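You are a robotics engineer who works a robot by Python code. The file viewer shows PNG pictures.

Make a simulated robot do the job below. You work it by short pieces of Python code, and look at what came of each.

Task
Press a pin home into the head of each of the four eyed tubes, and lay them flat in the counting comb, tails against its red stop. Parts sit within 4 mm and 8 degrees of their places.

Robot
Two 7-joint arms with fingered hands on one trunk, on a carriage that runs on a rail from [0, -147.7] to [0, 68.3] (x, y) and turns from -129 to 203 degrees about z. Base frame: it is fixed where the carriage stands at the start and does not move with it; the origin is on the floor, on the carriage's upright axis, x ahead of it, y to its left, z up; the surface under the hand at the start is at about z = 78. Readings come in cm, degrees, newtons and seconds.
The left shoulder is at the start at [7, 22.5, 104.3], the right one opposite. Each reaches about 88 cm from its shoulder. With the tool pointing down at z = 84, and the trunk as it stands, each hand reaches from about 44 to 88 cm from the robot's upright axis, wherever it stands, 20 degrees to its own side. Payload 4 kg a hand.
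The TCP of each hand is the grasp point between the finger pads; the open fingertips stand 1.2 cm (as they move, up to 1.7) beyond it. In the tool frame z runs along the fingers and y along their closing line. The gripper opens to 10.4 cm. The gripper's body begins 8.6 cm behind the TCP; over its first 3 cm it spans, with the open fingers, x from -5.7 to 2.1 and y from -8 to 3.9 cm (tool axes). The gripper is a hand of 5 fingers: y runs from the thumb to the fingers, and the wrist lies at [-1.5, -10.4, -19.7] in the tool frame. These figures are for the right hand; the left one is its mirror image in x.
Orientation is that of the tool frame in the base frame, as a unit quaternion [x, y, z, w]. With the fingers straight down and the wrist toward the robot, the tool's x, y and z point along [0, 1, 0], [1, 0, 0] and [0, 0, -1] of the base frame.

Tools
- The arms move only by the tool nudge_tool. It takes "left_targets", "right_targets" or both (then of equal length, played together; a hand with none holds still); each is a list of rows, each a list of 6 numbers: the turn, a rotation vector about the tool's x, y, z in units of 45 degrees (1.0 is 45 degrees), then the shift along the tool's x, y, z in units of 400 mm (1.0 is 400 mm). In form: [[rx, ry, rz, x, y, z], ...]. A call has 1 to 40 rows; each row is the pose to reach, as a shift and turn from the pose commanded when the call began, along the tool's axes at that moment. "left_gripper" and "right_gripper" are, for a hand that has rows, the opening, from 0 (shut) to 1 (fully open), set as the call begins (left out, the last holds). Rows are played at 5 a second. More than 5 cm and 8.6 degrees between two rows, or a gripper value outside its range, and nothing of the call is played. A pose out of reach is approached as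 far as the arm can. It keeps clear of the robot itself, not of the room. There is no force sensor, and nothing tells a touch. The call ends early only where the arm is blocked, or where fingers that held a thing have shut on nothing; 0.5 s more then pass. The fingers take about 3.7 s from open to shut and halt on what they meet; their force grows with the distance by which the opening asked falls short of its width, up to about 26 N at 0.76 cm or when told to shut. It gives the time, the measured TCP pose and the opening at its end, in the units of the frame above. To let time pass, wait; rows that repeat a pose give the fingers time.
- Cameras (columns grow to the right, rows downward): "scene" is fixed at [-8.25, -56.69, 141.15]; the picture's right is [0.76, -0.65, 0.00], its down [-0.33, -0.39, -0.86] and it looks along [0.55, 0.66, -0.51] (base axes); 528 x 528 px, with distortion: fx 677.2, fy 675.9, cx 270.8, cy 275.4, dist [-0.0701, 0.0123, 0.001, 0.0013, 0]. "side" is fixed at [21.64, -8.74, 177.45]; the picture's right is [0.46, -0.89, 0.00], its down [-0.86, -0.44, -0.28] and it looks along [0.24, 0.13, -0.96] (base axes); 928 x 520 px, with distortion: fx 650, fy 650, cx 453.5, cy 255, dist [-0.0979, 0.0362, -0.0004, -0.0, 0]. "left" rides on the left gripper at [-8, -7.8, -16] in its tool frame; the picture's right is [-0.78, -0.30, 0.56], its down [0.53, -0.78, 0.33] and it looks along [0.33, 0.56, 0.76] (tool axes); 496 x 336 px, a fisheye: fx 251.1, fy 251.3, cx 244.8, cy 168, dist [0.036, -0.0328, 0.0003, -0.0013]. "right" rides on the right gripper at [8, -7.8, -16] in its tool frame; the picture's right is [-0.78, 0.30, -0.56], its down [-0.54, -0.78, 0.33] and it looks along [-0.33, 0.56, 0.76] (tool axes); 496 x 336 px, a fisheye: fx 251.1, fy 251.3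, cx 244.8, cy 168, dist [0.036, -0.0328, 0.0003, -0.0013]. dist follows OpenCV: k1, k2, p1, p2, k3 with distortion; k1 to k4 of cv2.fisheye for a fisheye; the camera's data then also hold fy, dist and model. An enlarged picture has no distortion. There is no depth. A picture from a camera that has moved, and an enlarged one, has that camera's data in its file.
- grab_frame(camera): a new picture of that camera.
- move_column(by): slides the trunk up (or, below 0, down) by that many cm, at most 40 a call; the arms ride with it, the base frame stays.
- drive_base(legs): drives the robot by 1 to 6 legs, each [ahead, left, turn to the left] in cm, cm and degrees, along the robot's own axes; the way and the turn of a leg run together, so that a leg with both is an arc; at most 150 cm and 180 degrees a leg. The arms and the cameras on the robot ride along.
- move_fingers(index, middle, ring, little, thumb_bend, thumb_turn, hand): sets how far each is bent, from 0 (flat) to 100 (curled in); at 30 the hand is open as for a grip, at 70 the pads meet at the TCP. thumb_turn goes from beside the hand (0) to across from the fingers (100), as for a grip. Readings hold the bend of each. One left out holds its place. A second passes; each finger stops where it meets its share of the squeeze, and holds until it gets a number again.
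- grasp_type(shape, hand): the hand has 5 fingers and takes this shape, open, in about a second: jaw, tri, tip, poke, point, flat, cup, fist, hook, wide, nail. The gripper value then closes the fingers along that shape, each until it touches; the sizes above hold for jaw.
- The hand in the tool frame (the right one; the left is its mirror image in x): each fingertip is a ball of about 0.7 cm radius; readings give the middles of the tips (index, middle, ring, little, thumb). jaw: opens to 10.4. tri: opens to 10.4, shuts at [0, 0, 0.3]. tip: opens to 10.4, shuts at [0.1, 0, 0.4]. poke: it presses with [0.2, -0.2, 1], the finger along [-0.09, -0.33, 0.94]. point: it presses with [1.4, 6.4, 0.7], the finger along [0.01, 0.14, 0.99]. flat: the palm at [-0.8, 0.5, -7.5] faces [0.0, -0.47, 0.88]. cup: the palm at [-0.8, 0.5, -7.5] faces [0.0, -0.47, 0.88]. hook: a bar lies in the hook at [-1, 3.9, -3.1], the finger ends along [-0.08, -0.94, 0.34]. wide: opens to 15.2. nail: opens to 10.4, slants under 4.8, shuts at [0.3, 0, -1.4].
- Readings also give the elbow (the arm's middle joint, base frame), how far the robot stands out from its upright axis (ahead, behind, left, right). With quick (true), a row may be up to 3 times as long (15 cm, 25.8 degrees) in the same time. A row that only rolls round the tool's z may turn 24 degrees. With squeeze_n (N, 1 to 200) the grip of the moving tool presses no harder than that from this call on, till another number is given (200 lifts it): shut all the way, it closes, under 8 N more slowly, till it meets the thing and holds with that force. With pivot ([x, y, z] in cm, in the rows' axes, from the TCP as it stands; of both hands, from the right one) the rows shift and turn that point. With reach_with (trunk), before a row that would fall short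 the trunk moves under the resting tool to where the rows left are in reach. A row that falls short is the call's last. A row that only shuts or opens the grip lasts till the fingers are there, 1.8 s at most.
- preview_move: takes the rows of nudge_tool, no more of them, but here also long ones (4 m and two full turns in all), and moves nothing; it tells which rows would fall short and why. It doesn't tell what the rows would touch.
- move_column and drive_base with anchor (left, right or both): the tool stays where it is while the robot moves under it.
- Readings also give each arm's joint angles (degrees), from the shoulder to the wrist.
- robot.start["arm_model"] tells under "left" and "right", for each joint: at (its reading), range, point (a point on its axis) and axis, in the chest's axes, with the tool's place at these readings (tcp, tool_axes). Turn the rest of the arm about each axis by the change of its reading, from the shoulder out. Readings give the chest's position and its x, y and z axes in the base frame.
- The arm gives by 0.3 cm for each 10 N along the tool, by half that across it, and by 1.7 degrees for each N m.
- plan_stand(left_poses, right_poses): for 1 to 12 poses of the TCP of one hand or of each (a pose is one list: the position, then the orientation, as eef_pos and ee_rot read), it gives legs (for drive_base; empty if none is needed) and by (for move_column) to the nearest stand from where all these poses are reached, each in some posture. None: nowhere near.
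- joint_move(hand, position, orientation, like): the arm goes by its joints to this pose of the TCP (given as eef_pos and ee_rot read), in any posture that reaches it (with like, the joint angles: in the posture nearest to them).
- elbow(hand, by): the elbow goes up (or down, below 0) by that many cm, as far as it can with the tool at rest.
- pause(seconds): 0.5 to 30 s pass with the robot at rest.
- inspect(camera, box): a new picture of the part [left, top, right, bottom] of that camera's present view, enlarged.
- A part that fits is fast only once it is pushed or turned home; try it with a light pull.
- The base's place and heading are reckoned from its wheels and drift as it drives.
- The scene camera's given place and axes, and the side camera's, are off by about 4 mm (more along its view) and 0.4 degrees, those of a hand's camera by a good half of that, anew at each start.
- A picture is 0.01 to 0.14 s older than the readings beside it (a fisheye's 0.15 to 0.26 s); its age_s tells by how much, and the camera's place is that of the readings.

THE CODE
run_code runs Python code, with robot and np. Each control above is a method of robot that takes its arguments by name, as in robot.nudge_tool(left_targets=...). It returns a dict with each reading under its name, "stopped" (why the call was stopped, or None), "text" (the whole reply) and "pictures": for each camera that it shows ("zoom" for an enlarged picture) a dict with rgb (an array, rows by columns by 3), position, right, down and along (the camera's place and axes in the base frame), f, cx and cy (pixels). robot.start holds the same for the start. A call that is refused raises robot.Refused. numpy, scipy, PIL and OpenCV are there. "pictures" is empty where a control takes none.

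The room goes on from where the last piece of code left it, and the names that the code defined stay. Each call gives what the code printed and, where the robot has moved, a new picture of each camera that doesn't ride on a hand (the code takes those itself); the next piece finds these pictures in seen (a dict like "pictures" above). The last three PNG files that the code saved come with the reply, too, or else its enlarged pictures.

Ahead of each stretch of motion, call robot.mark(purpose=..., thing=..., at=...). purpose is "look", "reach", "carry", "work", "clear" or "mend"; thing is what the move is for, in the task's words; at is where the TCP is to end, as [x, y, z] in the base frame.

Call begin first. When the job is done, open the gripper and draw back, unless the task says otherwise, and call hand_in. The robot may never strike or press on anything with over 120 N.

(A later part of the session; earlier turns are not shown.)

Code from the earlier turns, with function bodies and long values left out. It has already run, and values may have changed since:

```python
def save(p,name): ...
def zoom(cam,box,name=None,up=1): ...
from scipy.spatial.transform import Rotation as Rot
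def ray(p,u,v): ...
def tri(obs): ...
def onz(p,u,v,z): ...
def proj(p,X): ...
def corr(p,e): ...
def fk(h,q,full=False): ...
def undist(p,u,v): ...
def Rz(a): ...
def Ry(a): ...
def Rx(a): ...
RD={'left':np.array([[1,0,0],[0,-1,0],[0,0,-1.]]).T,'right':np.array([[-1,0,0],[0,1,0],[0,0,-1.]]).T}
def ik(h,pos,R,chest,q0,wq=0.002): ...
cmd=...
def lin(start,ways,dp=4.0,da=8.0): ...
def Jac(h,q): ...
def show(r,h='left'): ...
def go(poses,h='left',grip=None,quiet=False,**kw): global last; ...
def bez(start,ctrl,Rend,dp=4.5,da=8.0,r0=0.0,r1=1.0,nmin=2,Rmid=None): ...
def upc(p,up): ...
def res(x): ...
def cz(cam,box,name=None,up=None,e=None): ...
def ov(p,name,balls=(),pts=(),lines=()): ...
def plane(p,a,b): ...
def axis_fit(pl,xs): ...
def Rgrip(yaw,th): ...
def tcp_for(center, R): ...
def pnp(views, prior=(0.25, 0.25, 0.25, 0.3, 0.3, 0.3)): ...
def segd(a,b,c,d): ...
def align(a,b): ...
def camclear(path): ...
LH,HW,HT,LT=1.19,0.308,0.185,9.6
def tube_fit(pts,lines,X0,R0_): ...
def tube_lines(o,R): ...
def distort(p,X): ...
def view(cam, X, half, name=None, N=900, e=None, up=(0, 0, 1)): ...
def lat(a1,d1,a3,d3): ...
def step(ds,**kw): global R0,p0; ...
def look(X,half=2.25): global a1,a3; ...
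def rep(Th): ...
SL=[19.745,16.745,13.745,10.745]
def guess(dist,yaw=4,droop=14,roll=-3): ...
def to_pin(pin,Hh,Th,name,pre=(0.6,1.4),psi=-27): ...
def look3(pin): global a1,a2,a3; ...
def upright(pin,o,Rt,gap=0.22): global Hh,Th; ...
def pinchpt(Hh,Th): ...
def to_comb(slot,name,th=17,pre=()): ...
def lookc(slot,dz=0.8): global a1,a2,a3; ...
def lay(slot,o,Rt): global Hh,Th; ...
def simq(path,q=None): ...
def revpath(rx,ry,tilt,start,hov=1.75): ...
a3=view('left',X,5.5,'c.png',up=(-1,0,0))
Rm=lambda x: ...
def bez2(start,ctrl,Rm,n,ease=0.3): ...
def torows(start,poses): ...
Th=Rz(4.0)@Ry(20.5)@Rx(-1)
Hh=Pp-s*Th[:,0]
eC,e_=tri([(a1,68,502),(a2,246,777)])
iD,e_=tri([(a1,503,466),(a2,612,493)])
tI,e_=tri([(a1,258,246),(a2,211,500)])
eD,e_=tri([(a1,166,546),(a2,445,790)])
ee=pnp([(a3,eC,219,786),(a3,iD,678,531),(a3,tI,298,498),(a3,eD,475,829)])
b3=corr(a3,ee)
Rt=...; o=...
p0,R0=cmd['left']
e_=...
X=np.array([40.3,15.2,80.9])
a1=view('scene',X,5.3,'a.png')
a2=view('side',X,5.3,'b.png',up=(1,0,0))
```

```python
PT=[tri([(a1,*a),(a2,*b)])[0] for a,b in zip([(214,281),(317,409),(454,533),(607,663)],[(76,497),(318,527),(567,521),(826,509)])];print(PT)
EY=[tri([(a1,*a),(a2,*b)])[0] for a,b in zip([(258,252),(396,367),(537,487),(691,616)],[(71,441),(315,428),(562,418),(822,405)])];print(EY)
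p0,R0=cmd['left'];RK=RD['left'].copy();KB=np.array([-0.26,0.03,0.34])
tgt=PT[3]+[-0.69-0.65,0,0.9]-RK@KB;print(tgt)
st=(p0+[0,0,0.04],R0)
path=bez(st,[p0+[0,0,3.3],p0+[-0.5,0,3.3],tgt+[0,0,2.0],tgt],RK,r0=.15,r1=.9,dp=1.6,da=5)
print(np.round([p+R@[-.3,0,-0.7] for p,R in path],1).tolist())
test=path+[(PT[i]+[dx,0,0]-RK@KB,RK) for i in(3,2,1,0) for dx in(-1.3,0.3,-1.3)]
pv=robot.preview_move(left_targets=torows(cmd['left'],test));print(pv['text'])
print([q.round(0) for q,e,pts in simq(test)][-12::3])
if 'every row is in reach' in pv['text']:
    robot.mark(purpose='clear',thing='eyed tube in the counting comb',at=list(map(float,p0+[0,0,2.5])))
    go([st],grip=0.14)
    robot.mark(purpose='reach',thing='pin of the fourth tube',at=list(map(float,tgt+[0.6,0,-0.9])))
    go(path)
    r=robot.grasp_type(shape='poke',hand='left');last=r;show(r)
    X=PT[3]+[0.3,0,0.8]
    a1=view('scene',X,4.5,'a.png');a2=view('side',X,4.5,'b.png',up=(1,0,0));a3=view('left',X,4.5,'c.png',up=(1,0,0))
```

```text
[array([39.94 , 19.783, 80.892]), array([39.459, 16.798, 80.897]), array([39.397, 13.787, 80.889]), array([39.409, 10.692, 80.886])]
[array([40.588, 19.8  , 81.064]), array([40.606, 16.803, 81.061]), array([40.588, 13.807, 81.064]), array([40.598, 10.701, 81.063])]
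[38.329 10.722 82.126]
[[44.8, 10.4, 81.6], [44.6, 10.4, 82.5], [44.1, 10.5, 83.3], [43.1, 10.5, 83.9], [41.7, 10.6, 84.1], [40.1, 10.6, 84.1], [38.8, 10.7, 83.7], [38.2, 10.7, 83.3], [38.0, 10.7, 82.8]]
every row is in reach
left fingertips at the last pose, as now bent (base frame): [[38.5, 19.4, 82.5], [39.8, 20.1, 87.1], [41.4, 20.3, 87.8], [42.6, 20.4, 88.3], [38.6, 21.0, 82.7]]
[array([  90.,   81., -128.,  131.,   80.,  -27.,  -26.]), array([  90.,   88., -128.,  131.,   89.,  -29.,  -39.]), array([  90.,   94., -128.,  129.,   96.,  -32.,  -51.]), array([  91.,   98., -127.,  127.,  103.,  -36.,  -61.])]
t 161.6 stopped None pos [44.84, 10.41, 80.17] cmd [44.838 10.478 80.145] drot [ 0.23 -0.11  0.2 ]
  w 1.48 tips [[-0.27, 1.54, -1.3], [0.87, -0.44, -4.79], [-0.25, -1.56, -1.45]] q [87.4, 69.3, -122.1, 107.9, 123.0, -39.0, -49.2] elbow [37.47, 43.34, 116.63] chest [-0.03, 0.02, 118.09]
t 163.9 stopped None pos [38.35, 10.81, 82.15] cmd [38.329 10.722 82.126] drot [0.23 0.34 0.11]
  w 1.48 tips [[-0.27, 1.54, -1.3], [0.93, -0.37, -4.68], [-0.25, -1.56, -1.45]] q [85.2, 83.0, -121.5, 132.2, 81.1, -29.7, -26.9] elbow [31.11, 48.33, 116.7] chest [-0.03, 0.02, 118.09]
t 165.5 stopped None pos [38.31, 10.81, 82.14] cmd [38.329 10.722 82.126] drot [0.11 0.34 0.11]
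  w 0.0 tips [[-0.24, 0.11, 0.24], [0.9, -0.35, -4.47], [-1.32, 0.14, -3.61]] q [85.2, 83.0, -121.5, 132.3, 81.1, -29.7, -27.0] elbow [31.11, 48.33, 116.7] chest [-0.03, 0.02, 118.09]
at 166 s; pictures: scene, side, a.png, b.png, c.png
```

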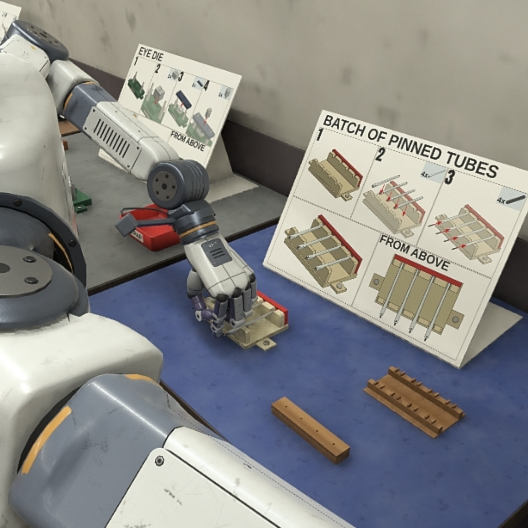

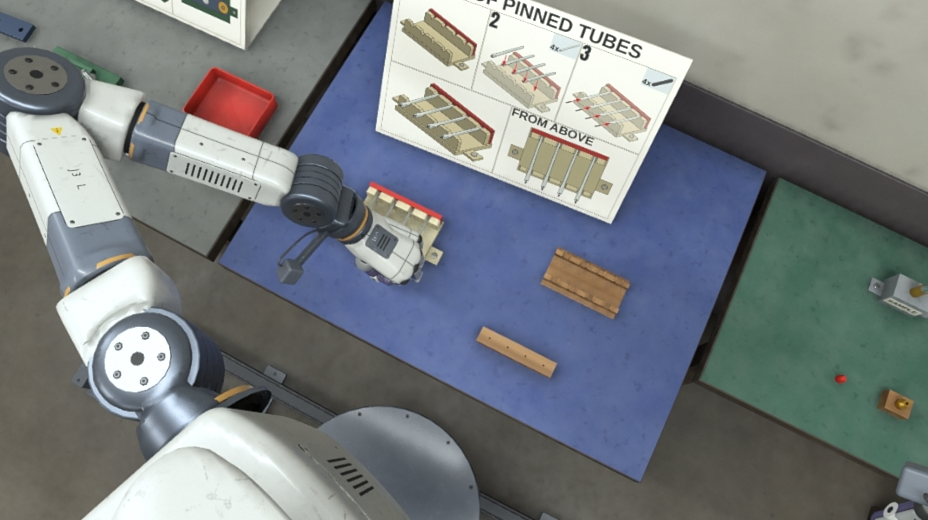

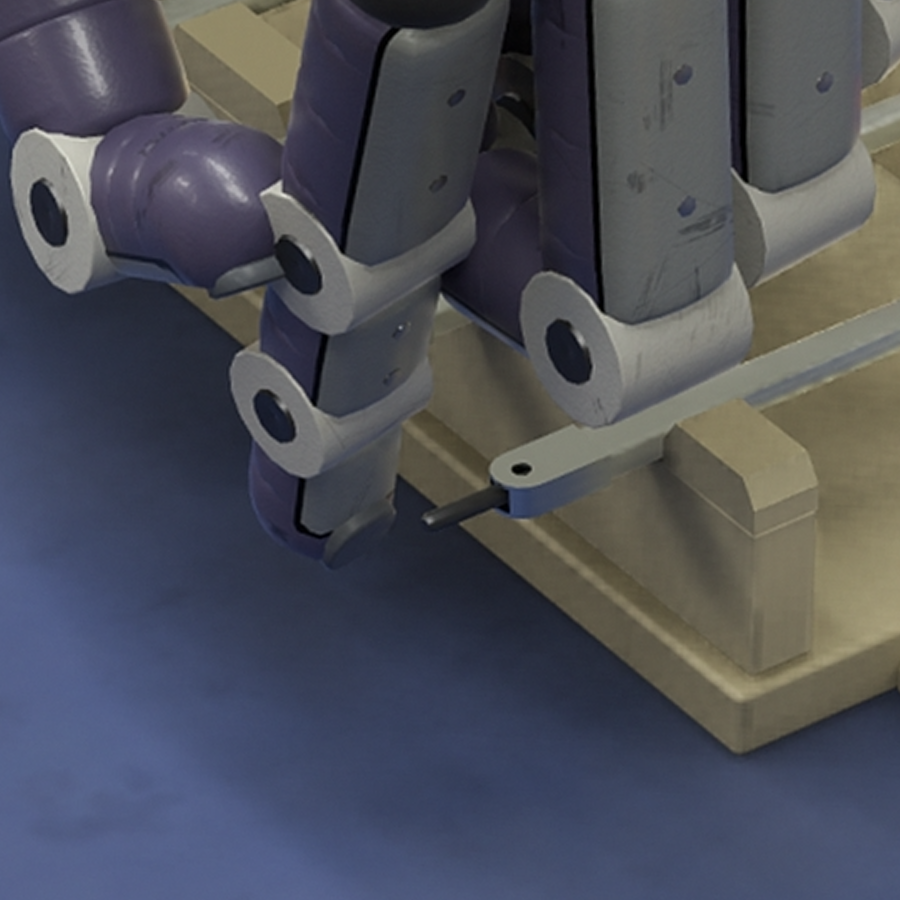

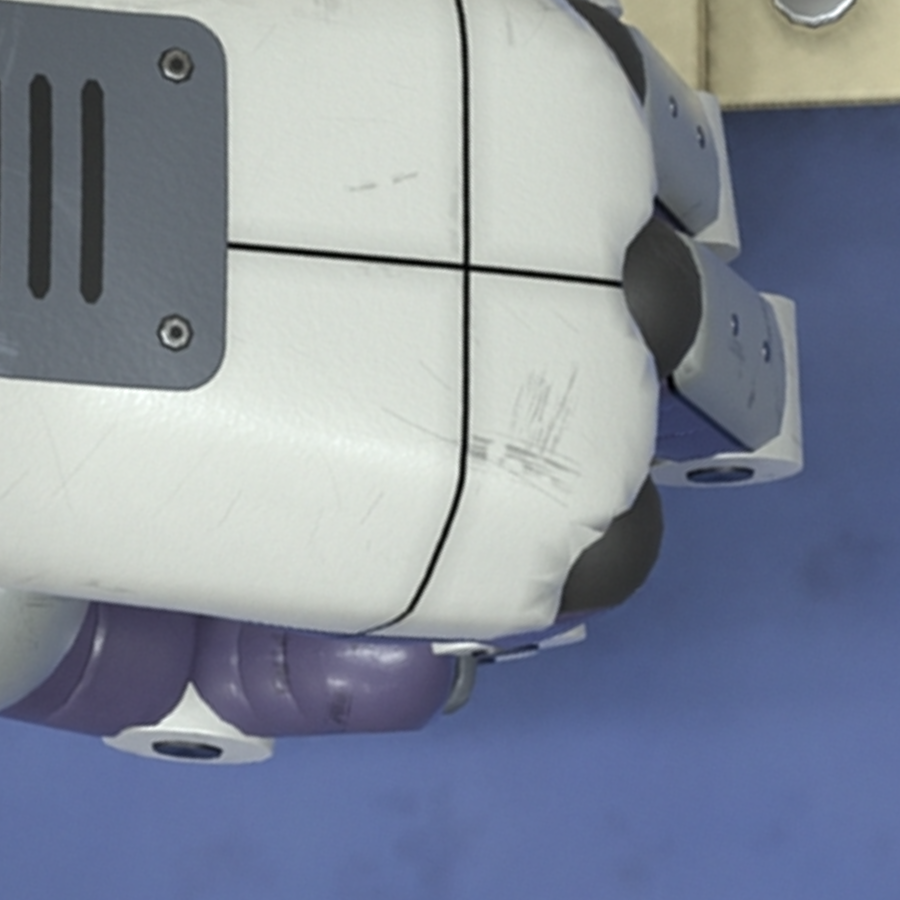

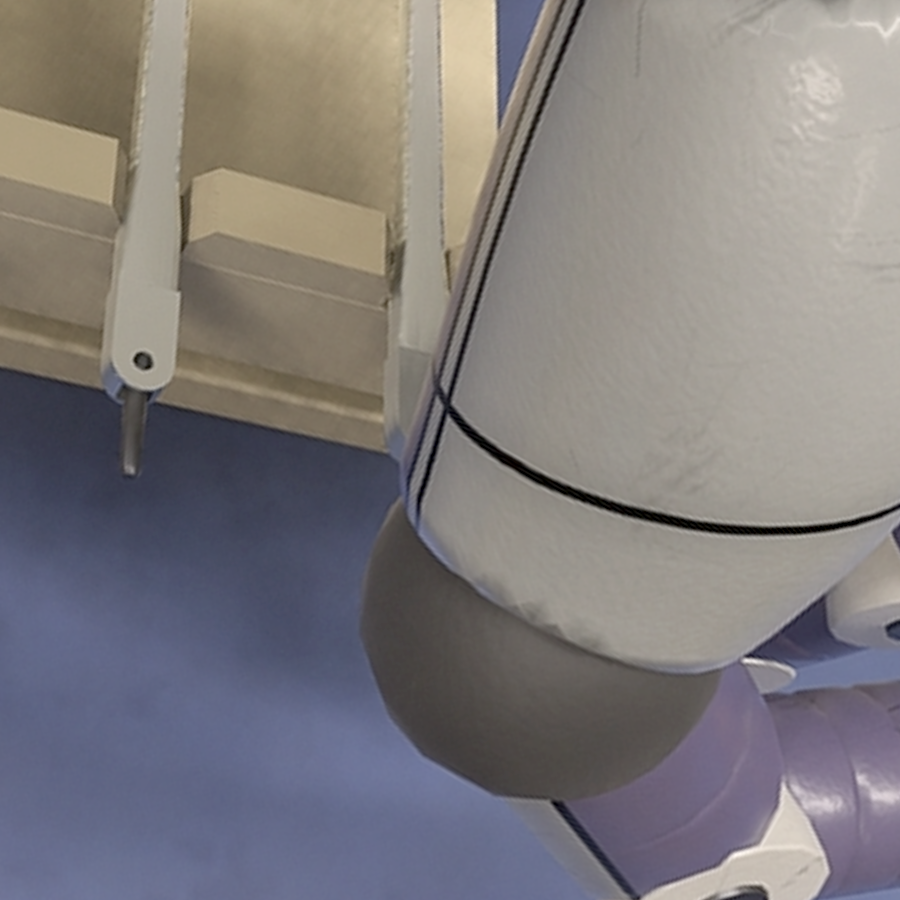

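```python
p0,R0=cmd['left']
for nm,ob in dict(iPIP=[(a1,298,264),(a2,517,652)],tIP=[(a1,49,213),(a2,187,749)],mPIP=[(a1,569,351),(a2,720,474)]).items():
    X,e_=tri(ob);print(nm,X,R0.T@(X-p0),e_)
Rm_=Rot.from_quat(last['left_ee_rot']).as_matrix()
for b in [p0+R0@KB,p0+R0@[-0.24,0.11,0.24],np.array(last['left_eef_pos'])+Rm_@[-0.24,0.11,0.24]]: print(b,proj(a1,b))
for z in(81.7,81.8,81.9): print(onz(a1,319,490,z))
q=view('scene',PT[3]+[-0.6,0,0.6],2.25);ov(q,'a.png',balls=[(onz(a1,319,490,81.83),0.69)],pts=[PT[3],EY[3]])
print(last['text'])
```

```text
iPIP [36.909  9.206 85.906] [-1.42   1.516 -3.779] [0.026, 0.026]
tIP [36.275 12.651 84.823] [-2.054 -1.929 -2.696] [0.008, 0.008]
mPIP [38.713  7.339 85.226] [ 0.384  3.383 -3.1  ] [0.007, 0.007]
[38.069 10.692 81.786] [315.157 497.634]
[38.089 10.612 81.886] [321.34  492.645]
[38.069 10.7   81.901] [314.604 487.87 ]
[38.241 10.874 81.7  ]
[38.163 10.76  81.8  ]
[38.085 10.647 81.9  ]
t: 165.5
left_eef_pos: [38.31, 10.81, 82.14]
left_ee_rot: [1.0, 0.001, -0.003, -0.001]
left_width: 0.0
left_shape: poke
left_bend: [70.0, 91.0, 91.0, 93.0, 100.0, 90.0]
left_fingertips: [[-0.24, 0.11, 0.24], [0.9, -0.35, -4.47], [2.5, -0.73, -4.89], [3.76, -0.84, -5.7], [-1.32, 0.14, -3.61]]
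left_joint angles: [85.2, 83.0, -121.5, 132.3, 81.1, -29.7, -27.0]
left_elbow: [31.11, 48.33, 116.7]
right_eef_pos: [37.94, -49.0, 115.98]
right_ee_rot: [0.818, 0.575, 0.0, 0.0]
right_width: 10.39
right_shape: jaw
right_bend: [30.0, 30.0, 30.0, 30.0, 30.0, 97.0]
right_fingertips: [[0.57, 5.8, 0.36], [-1.13, 6.01, 0.44], [-2.79, 5.96, -0.01], [-4.32, 5.74, -1.86], [0.01, -5.92, 0.2]]
right_joint angles: [74.1, 60.7, -35.8, 110.5, -110.2, 102.3, -144.1]
right_elbow: [5.55, -56.97, 114.7]
trunk travel left (down, up): [-67.5, 26.5]
robot x, y, heading: [0.3, 0.21, -19.9]
stands out: [69.6, 42.6, 89.2, 163.9]
chest position: [-0.03, 0.02, 118.09]
chest axes: [[0.9404, -0.3401, 0.0], [0.3401, 0.9404, -0.0001], [0.0, 0.0001, 1.0]]
at 166 s; pictures: a.png
```

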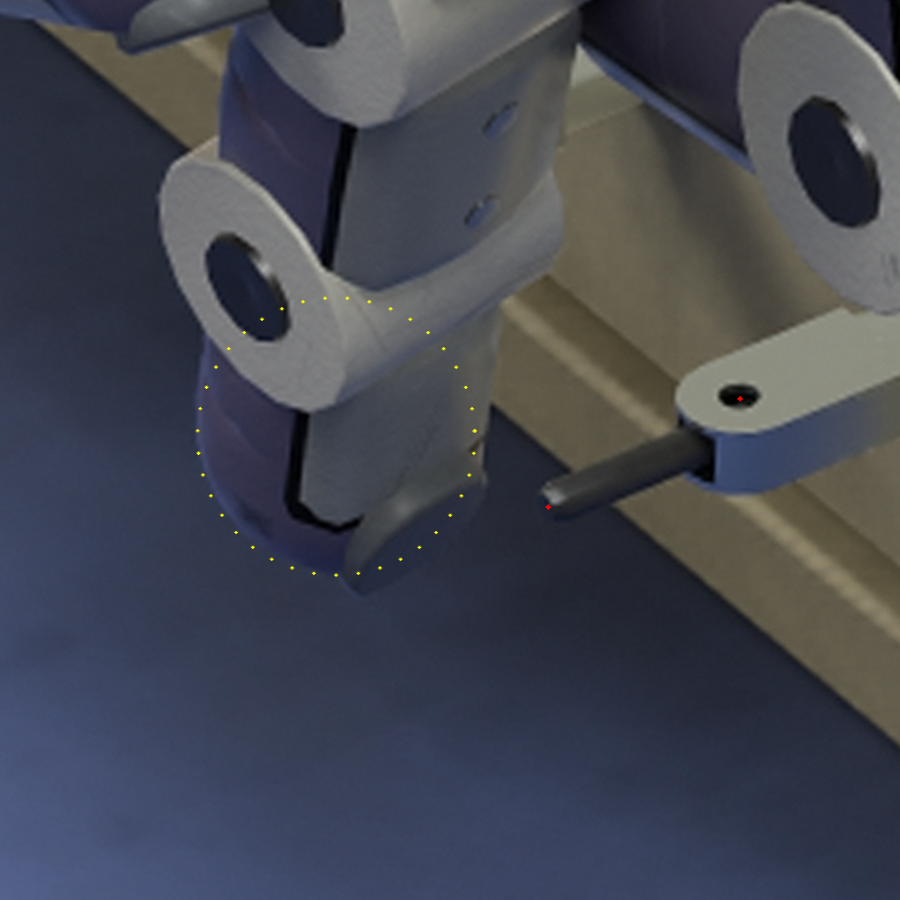

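```python
KB=np.array([38.12,10.70,81.85])-p0;print(KB)
def tk(i,x,dz=0): return (np.array([x-0.69,PT[i][1],PT[i][2]+dz])-KB,RK)
robot.mark(purpose='work',thing='press the pin of the fourth tube home',at=list(map(float,tk(3,40.2)[0])))
go([tk(3,38.9,0.4),tk(3,39.15,0.02),tk(3,39.4),tk(3,39.65),tk(3,39.85),tk(3,40.0)],squeeze_n=200)
a1=view('scene',PT[3]+[0.5,0,0.3],2.25,'a.png');a2=view('scene',[45,12,81],6.3,'b.png');a3=view('left',[45,12,81],6.3,'c.png',up=(1,0,0))
```

```text
[-0.209 -0.022 -0.276]
t 167.2 stopped None pos [39.21, 10.72, 81.16] cmd [39.519 10.714 81.163] drot [0.   0.23 0.  ]
  w 0.0 tips [[-0.23, -0.12, 0.29], [0.79, -0.39, -4.68], [-0.64, -0.32, -4.09]] q [84.1, 81.2, -121.4, 129.6, 83.1, -28.1, -29.3] elbow [31.77, 47.86, 116.17] chest [-0.11, 0.03, 118.09]
at 167 s; pictures: scene, side, a.png, b.png, c.png
```

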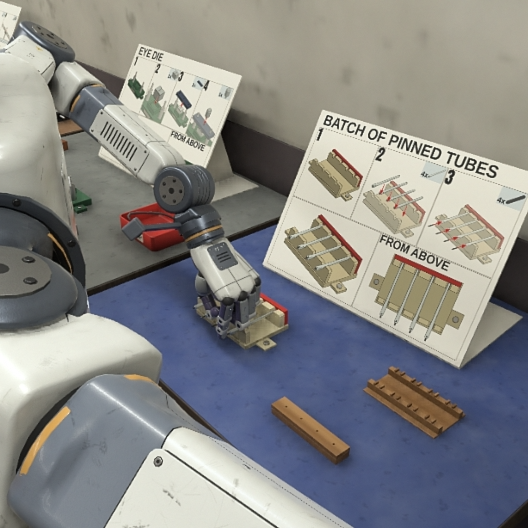

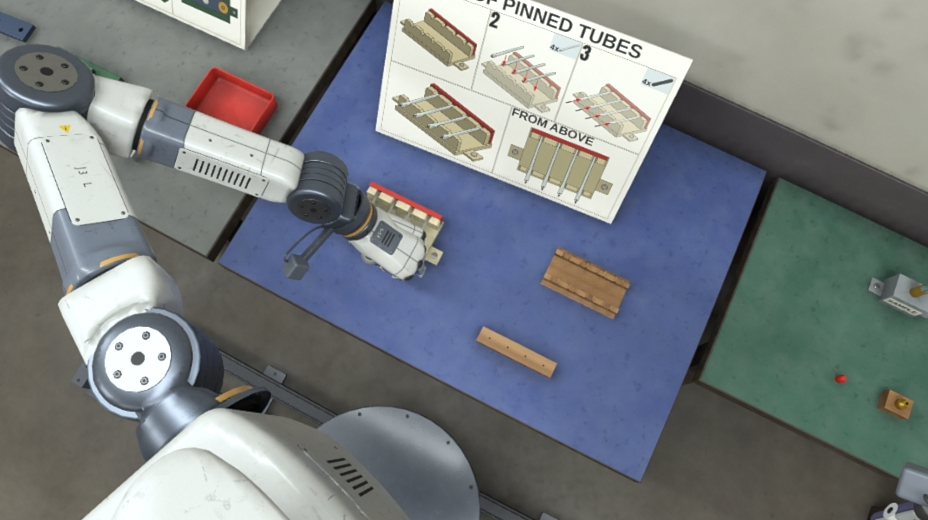

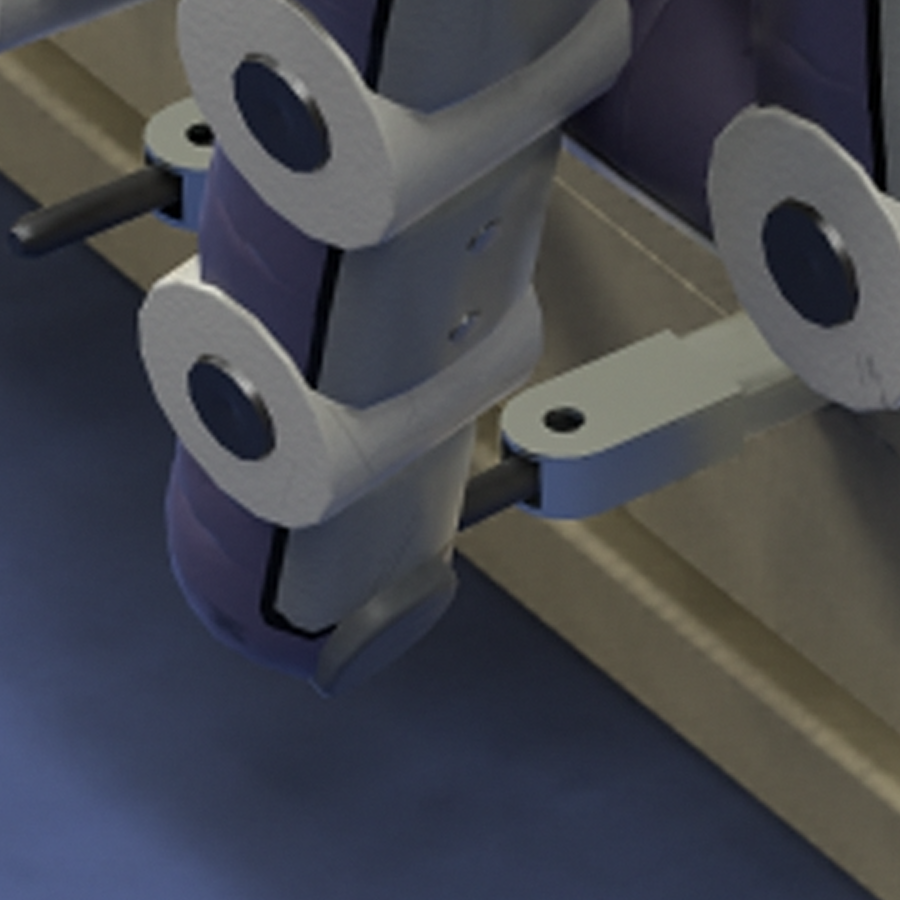

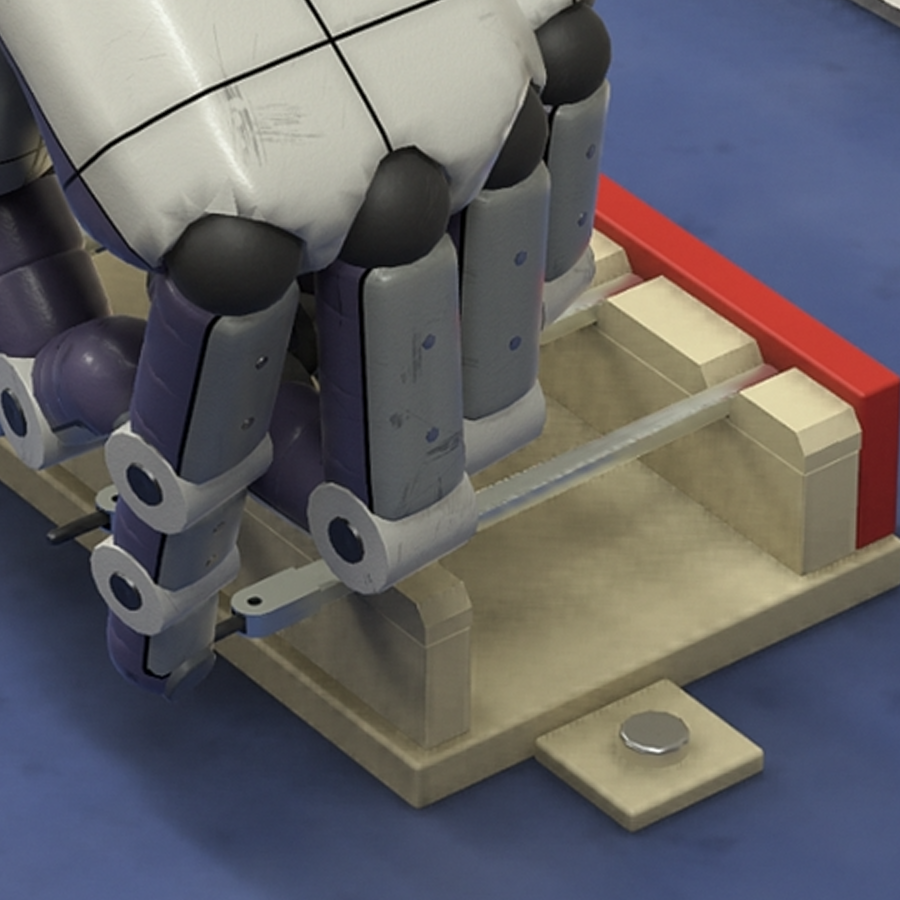

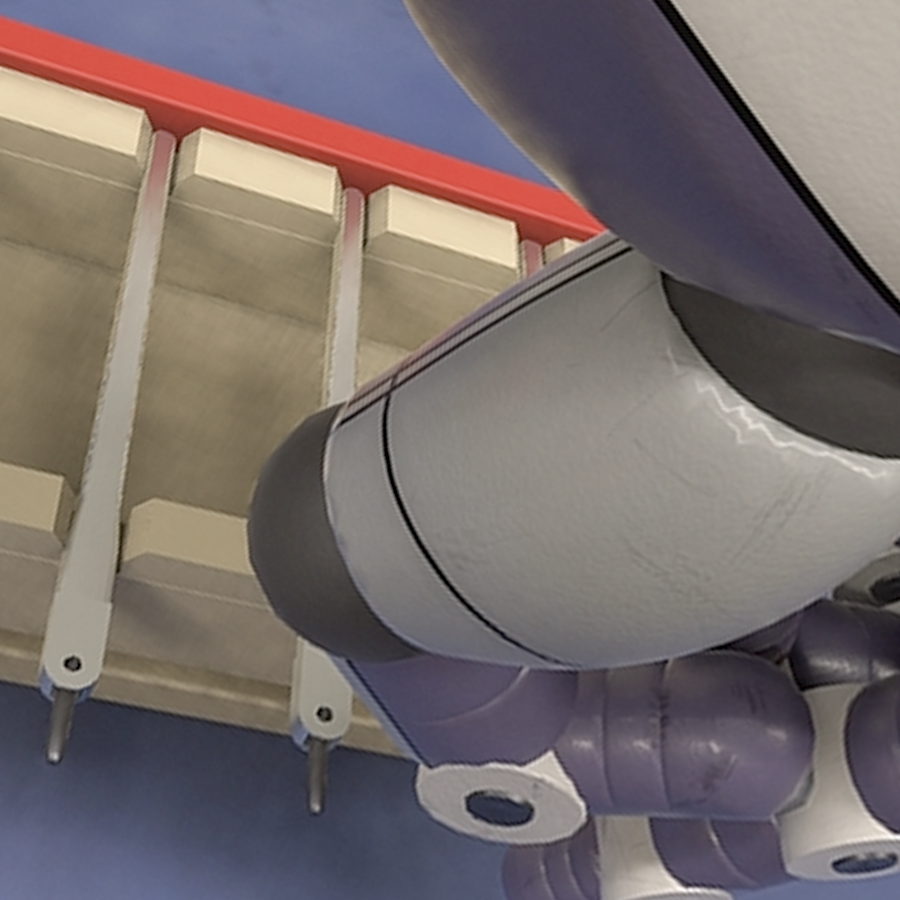

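```python
print(proj(a1,EY[3]),proj(a1,EY[2]),proj(a1,PT[2]))
def ony(p,u,v,y):
    o,d=ray(p,u,v);return o+d*(y-o[1])/d[1]
for y in(10.7,10.8,10.9,11.0): print(ony(a1,305,540,y))
print(onz(a1,564,420,81.063))
r=robot.grab_frame(camera='scene');print(r['left_eef_pos'] if 'left_eef_pos' in r else r['text'])
q=view('scene',PT[3]+[0.5,0,0.3],2.25);ov(q,'a.png',balls=[(ony(a1,305,540,10.85),.69)],pts=[EY[3],PT[3],PT[3]+[0.53,0,0]])
q=view('side',PT[3]+[0.5,0,0.3],4.5,'b.png',up=(1,0,0))
q=robot.grab_frame(camera='right')['pictures']['right'];save(q,'c.png')
```

```text
[560.798 422.456] [204.923 133.751] [ 15.777 241.624]
[39.027 10.7   80.998]
[39.097 10.8   80.909]
[39.167 10.9   80.82 ]
[39.237 11.    80.731]
[40.623 10.708 81.063]
taken
at 167 s; pictures: a.png, b.png, c.png
```

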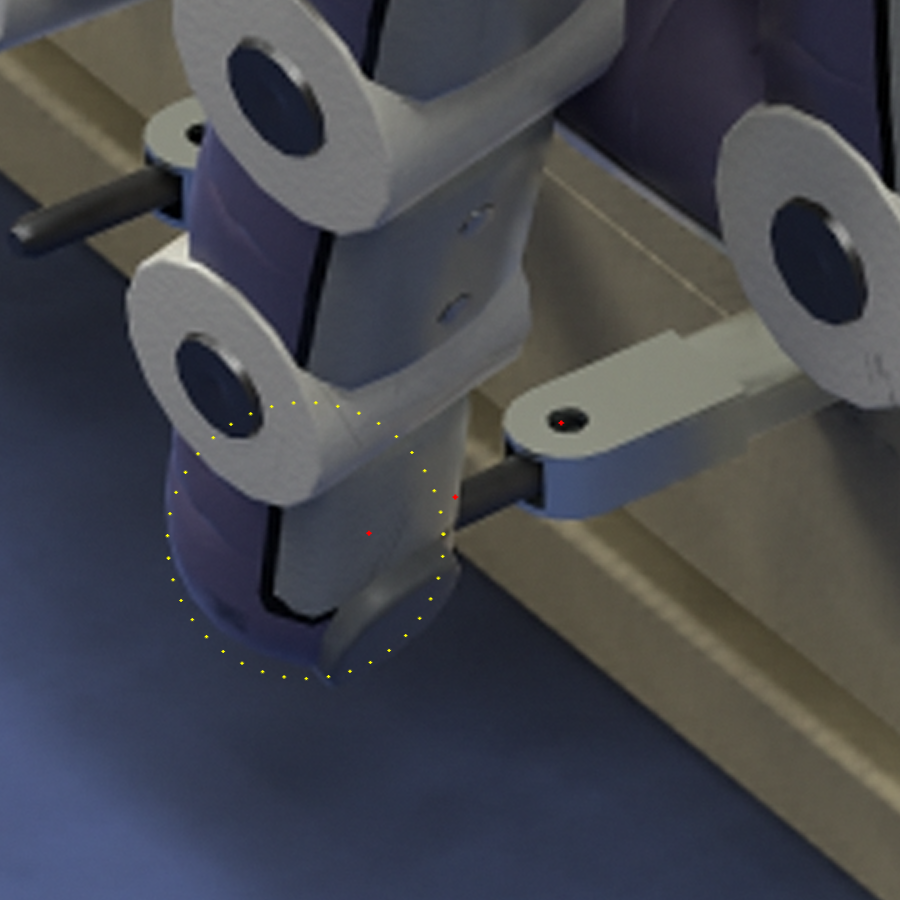

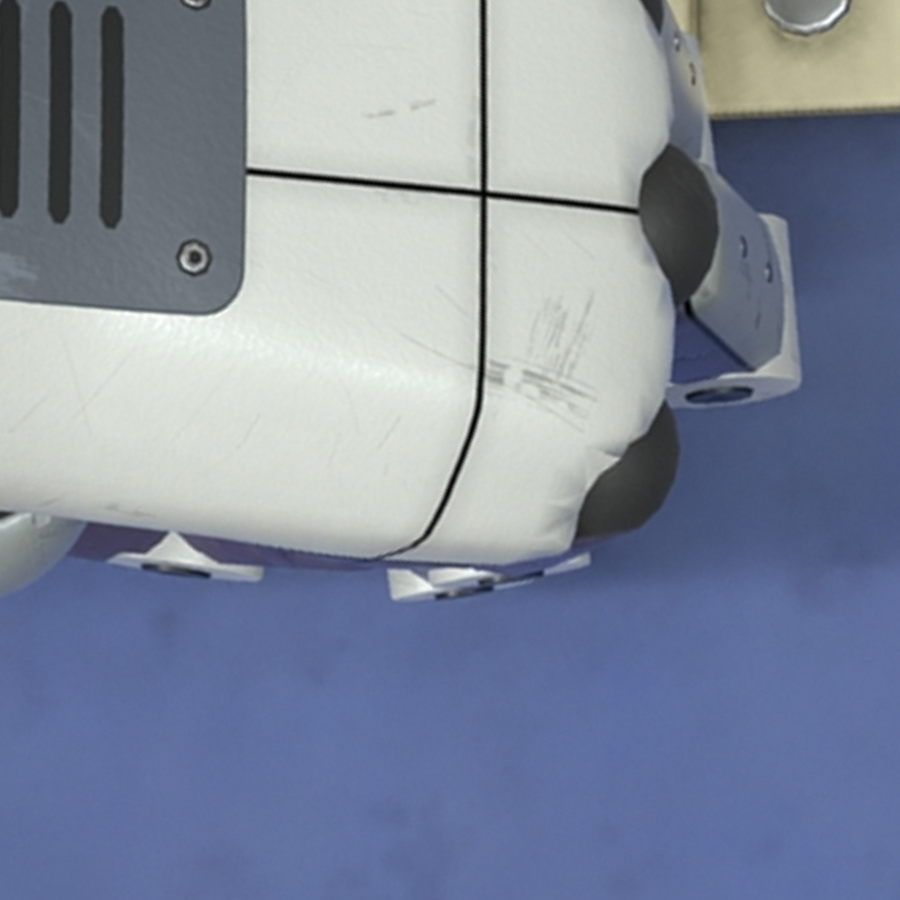

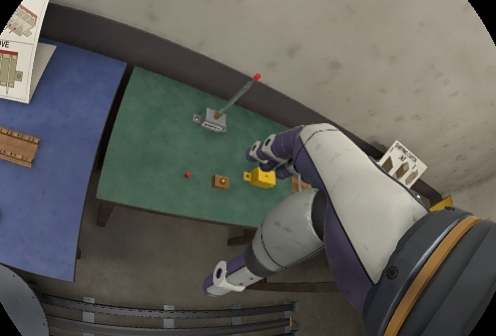

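```python
go([tk(3,39.6),tk(3,39.15)])
a1=view('scene',PT[3]+[0.5,0,0.3],2.25);ov(a1,'a.png',pts=[EY[3],PT[3],PT[3]+[0.53,0,0]])
a2=view('side',PT[3]+[0.5,0,0.3],4.5,'b.png',up=(1,0,0));a3=view('left',PT[3]+[-0.5,0,1],4.5,'c.png',up=(1,0,0))
print(last['left_bend'],last['left_fingertips'])
```

```text
t 168.3 stopped None pos [38.69, 10.78, 81.16] cmd [38.669 10.714 81.163] drot [-0.11  0.    0.11]
  w 0.0 tips [[-0.23, -0.12, 0.29], [0.79, -0.39, -4.68], [-0.64, -0.32, -4.09]] q [83.5, 81.9, -121.6, 130.7, 80.7, -27.8, -27.6] elbow [31.57, 47.82, 116.21] chest [-0.05, 0.02, 118.09]
[71.0, 93.0, 95.0, 96.0, 100.0, 100.0] [[-0.23, -0.12, 0.29], [0.79, -0.39, -4.68], [2.49, -0.71, -5.49], [3.69, -0.86, -6.11], [-0.64, -0.32, -4.09]]
at 168 s; pictures: scene, side, a.png, b.png, c.png
```

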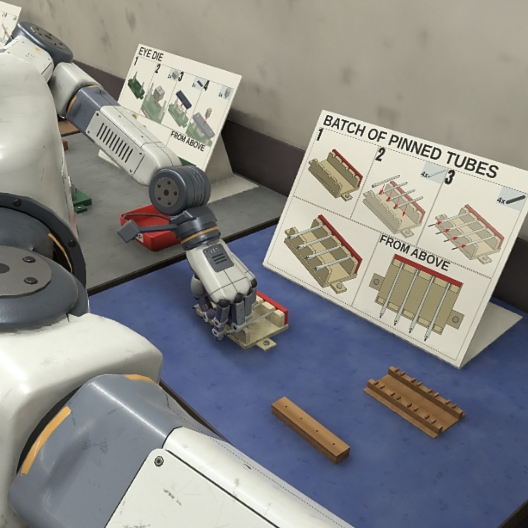

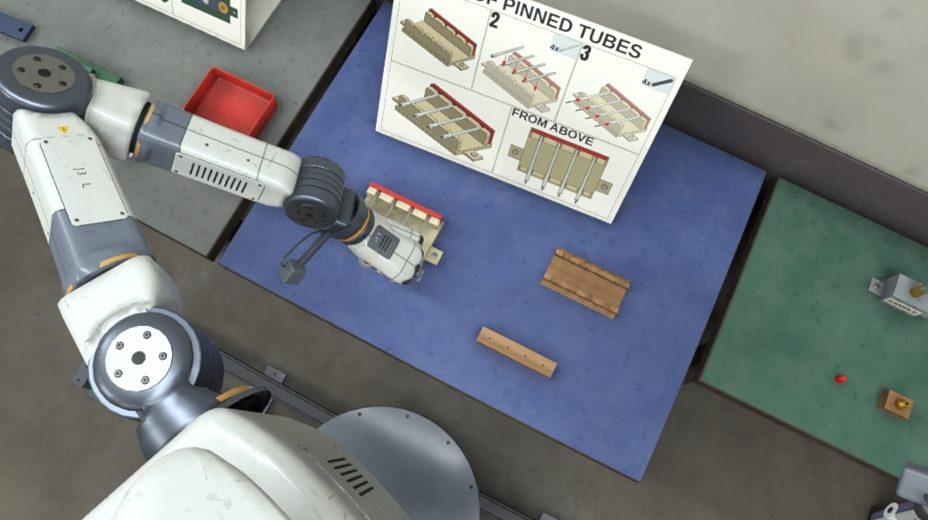

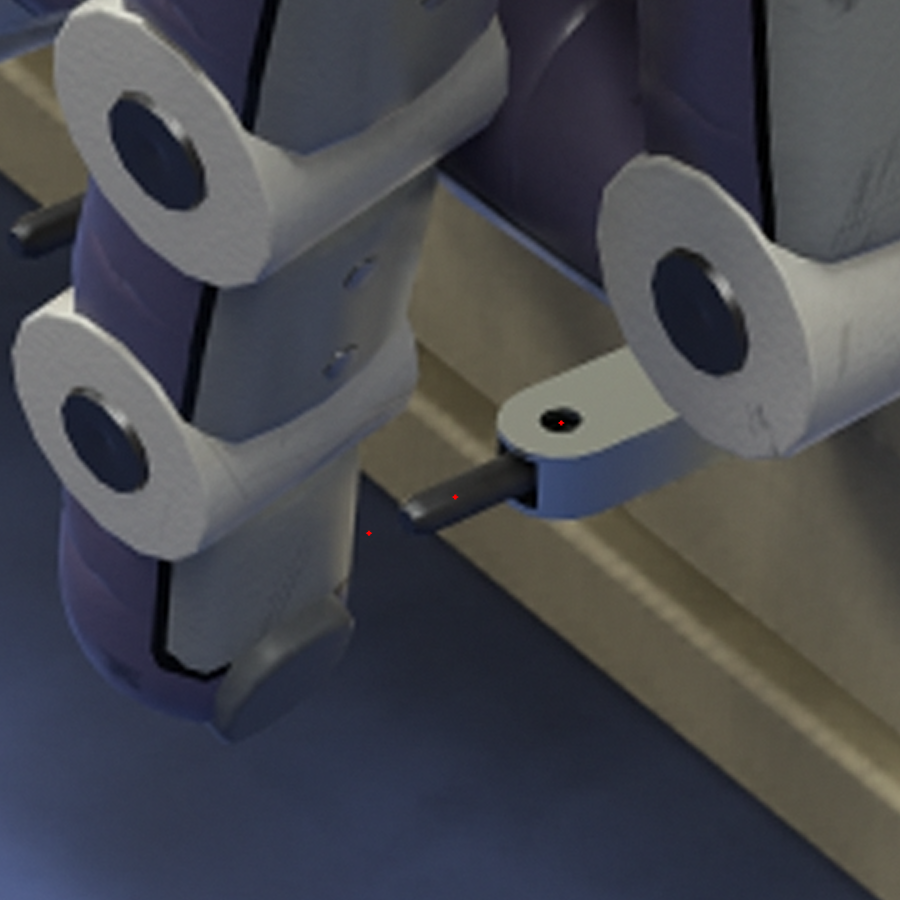

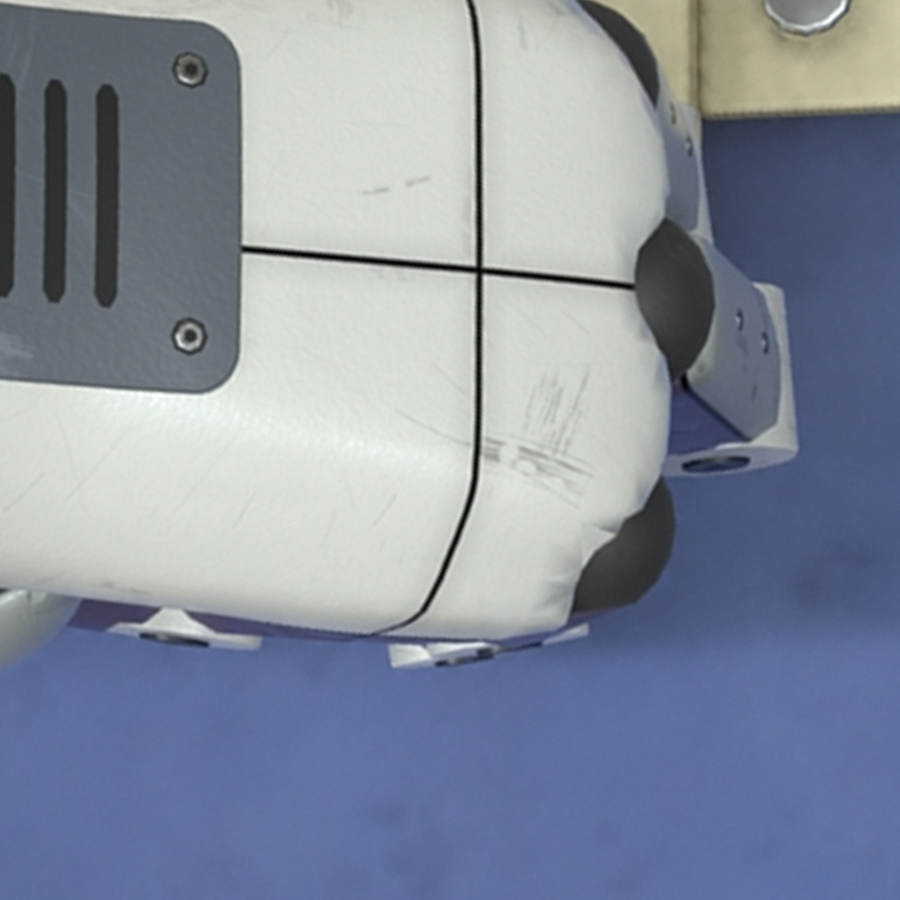

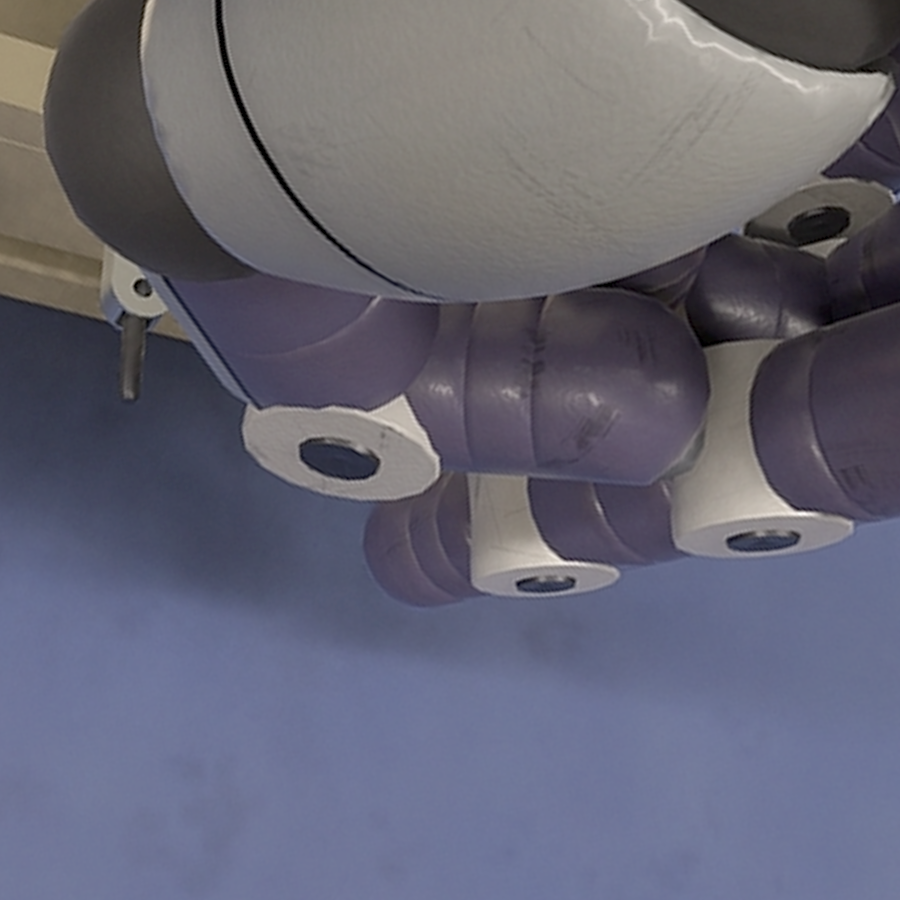

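```python
iD,e_=tri([(a1,105,440),(a2,465,657)]);print(iD,e_)
ee=pnp([(a3,EY[2],141,288),(a3,PT[2],130,399),(a3,iD,546,583)],prior=(.25,.25,.15,.1,.1,.1));b3=corr(a3,ee)
bi,e_=tri([(a1,198,584),(b3,431,540)]);print(bi,e_,bi-cmd['left'][0],KB)
iP,e_=tri([(a1,157,151),(b3,763,540)]);print(iP,e_,iD-iP,bi-iD)
print(onz(a1,410,517,80.886))
ov(a1,'a.png',balls=[(bi,.69)]);ov(b3,'c.png',balls=[(bi,.69)])
```

```text
[37.575 10.296 82.461] [0.019, 0.019]
pnp [-0.203 -0.196  0.66   0.025  0.035  0.16 ] res 3.91
[38.444 10.7   81.029] [0.071, 0.071] [-0.225 -0.014 -0.134] [-0.209 -0.022 -0.276]
[37.311  9.475 84.761] [0.005, 0.005] [ 0.265  0.821 -2.3  ] [ 0.869  0.404 -1.432]
[39.655 10.681 80.886]
at 168 s; pictures: a.png, c.png
```

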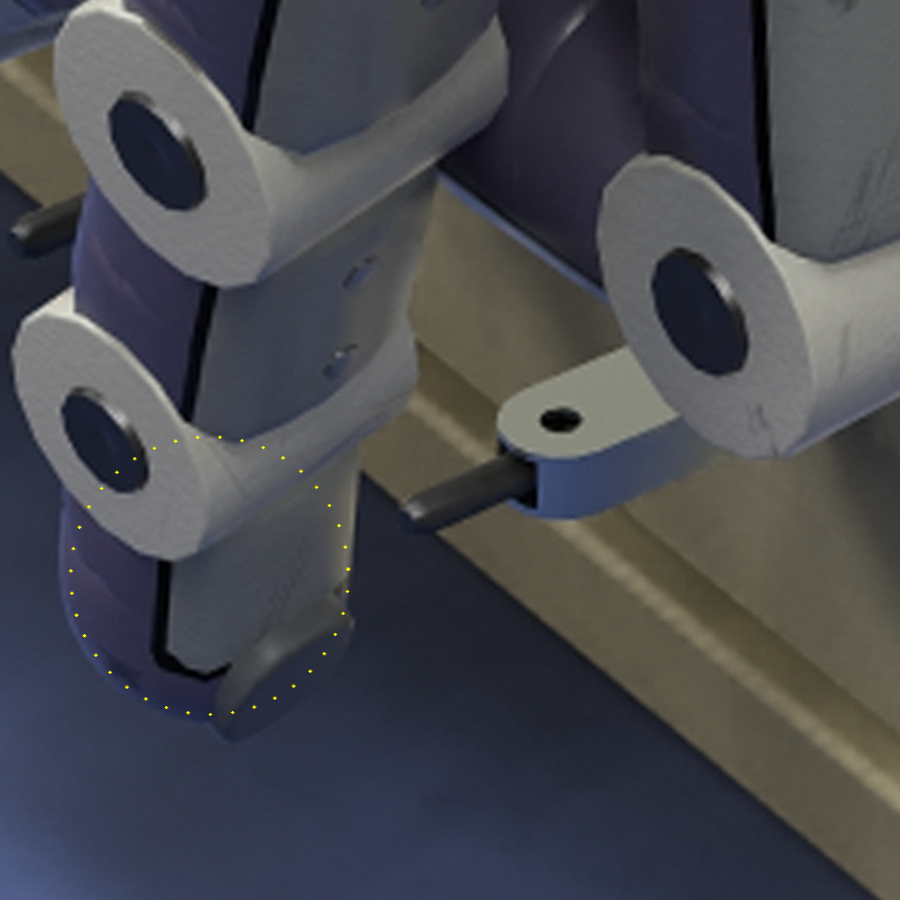

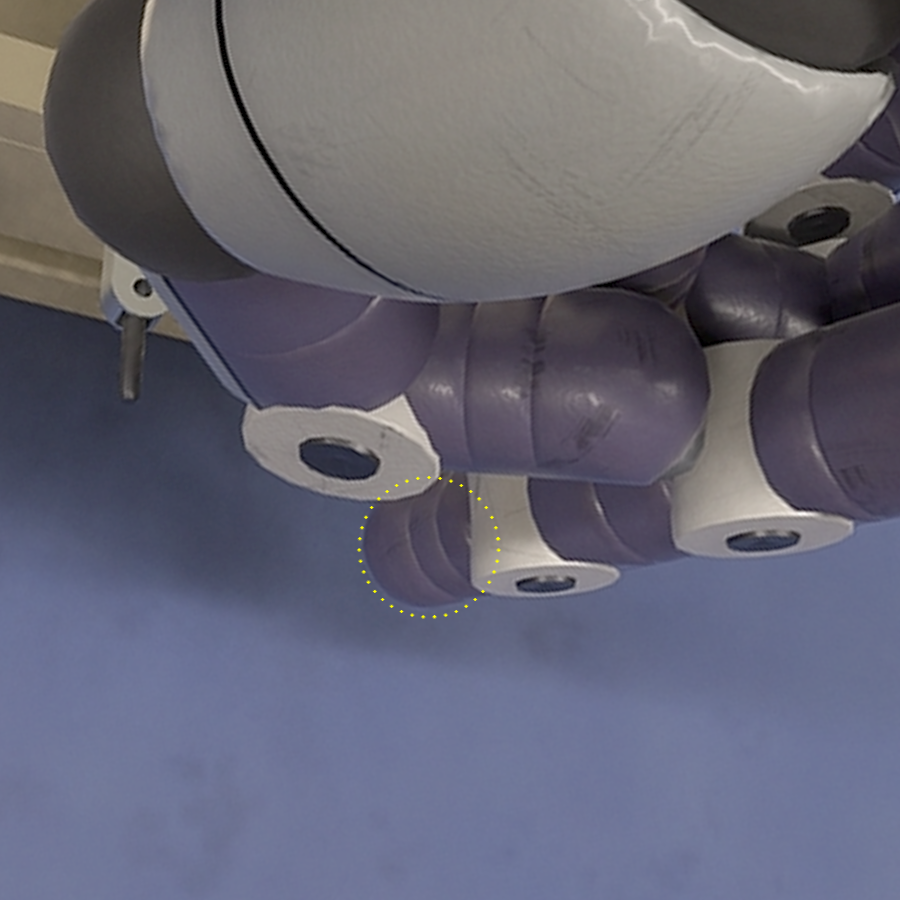

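```python
a3=view('left',[39.3,14.3,81],7.0,'c.png',up=(1,0,0))
a2=view('side',[37.6,10.2,83.5],2.25,'b.png',up=(1,0,0))
a1=view('scene',PT[3]+[0.5,0,0.3],2.25,'a.png')
print([proj(a3,x) for x in EY+PT])
```

```text
[array([ 96.289, 326.777]), array([295.63 , 354.282]), array([480.55 , 381.524]), array([658.839, 406.482]), array([ 91.241, 369.605]), array([289.703, 423.564]), array([479.543, 451.827]), array([660.917, 474.551])]
at 168 s; pictures: c.png, b.png, a.png
```

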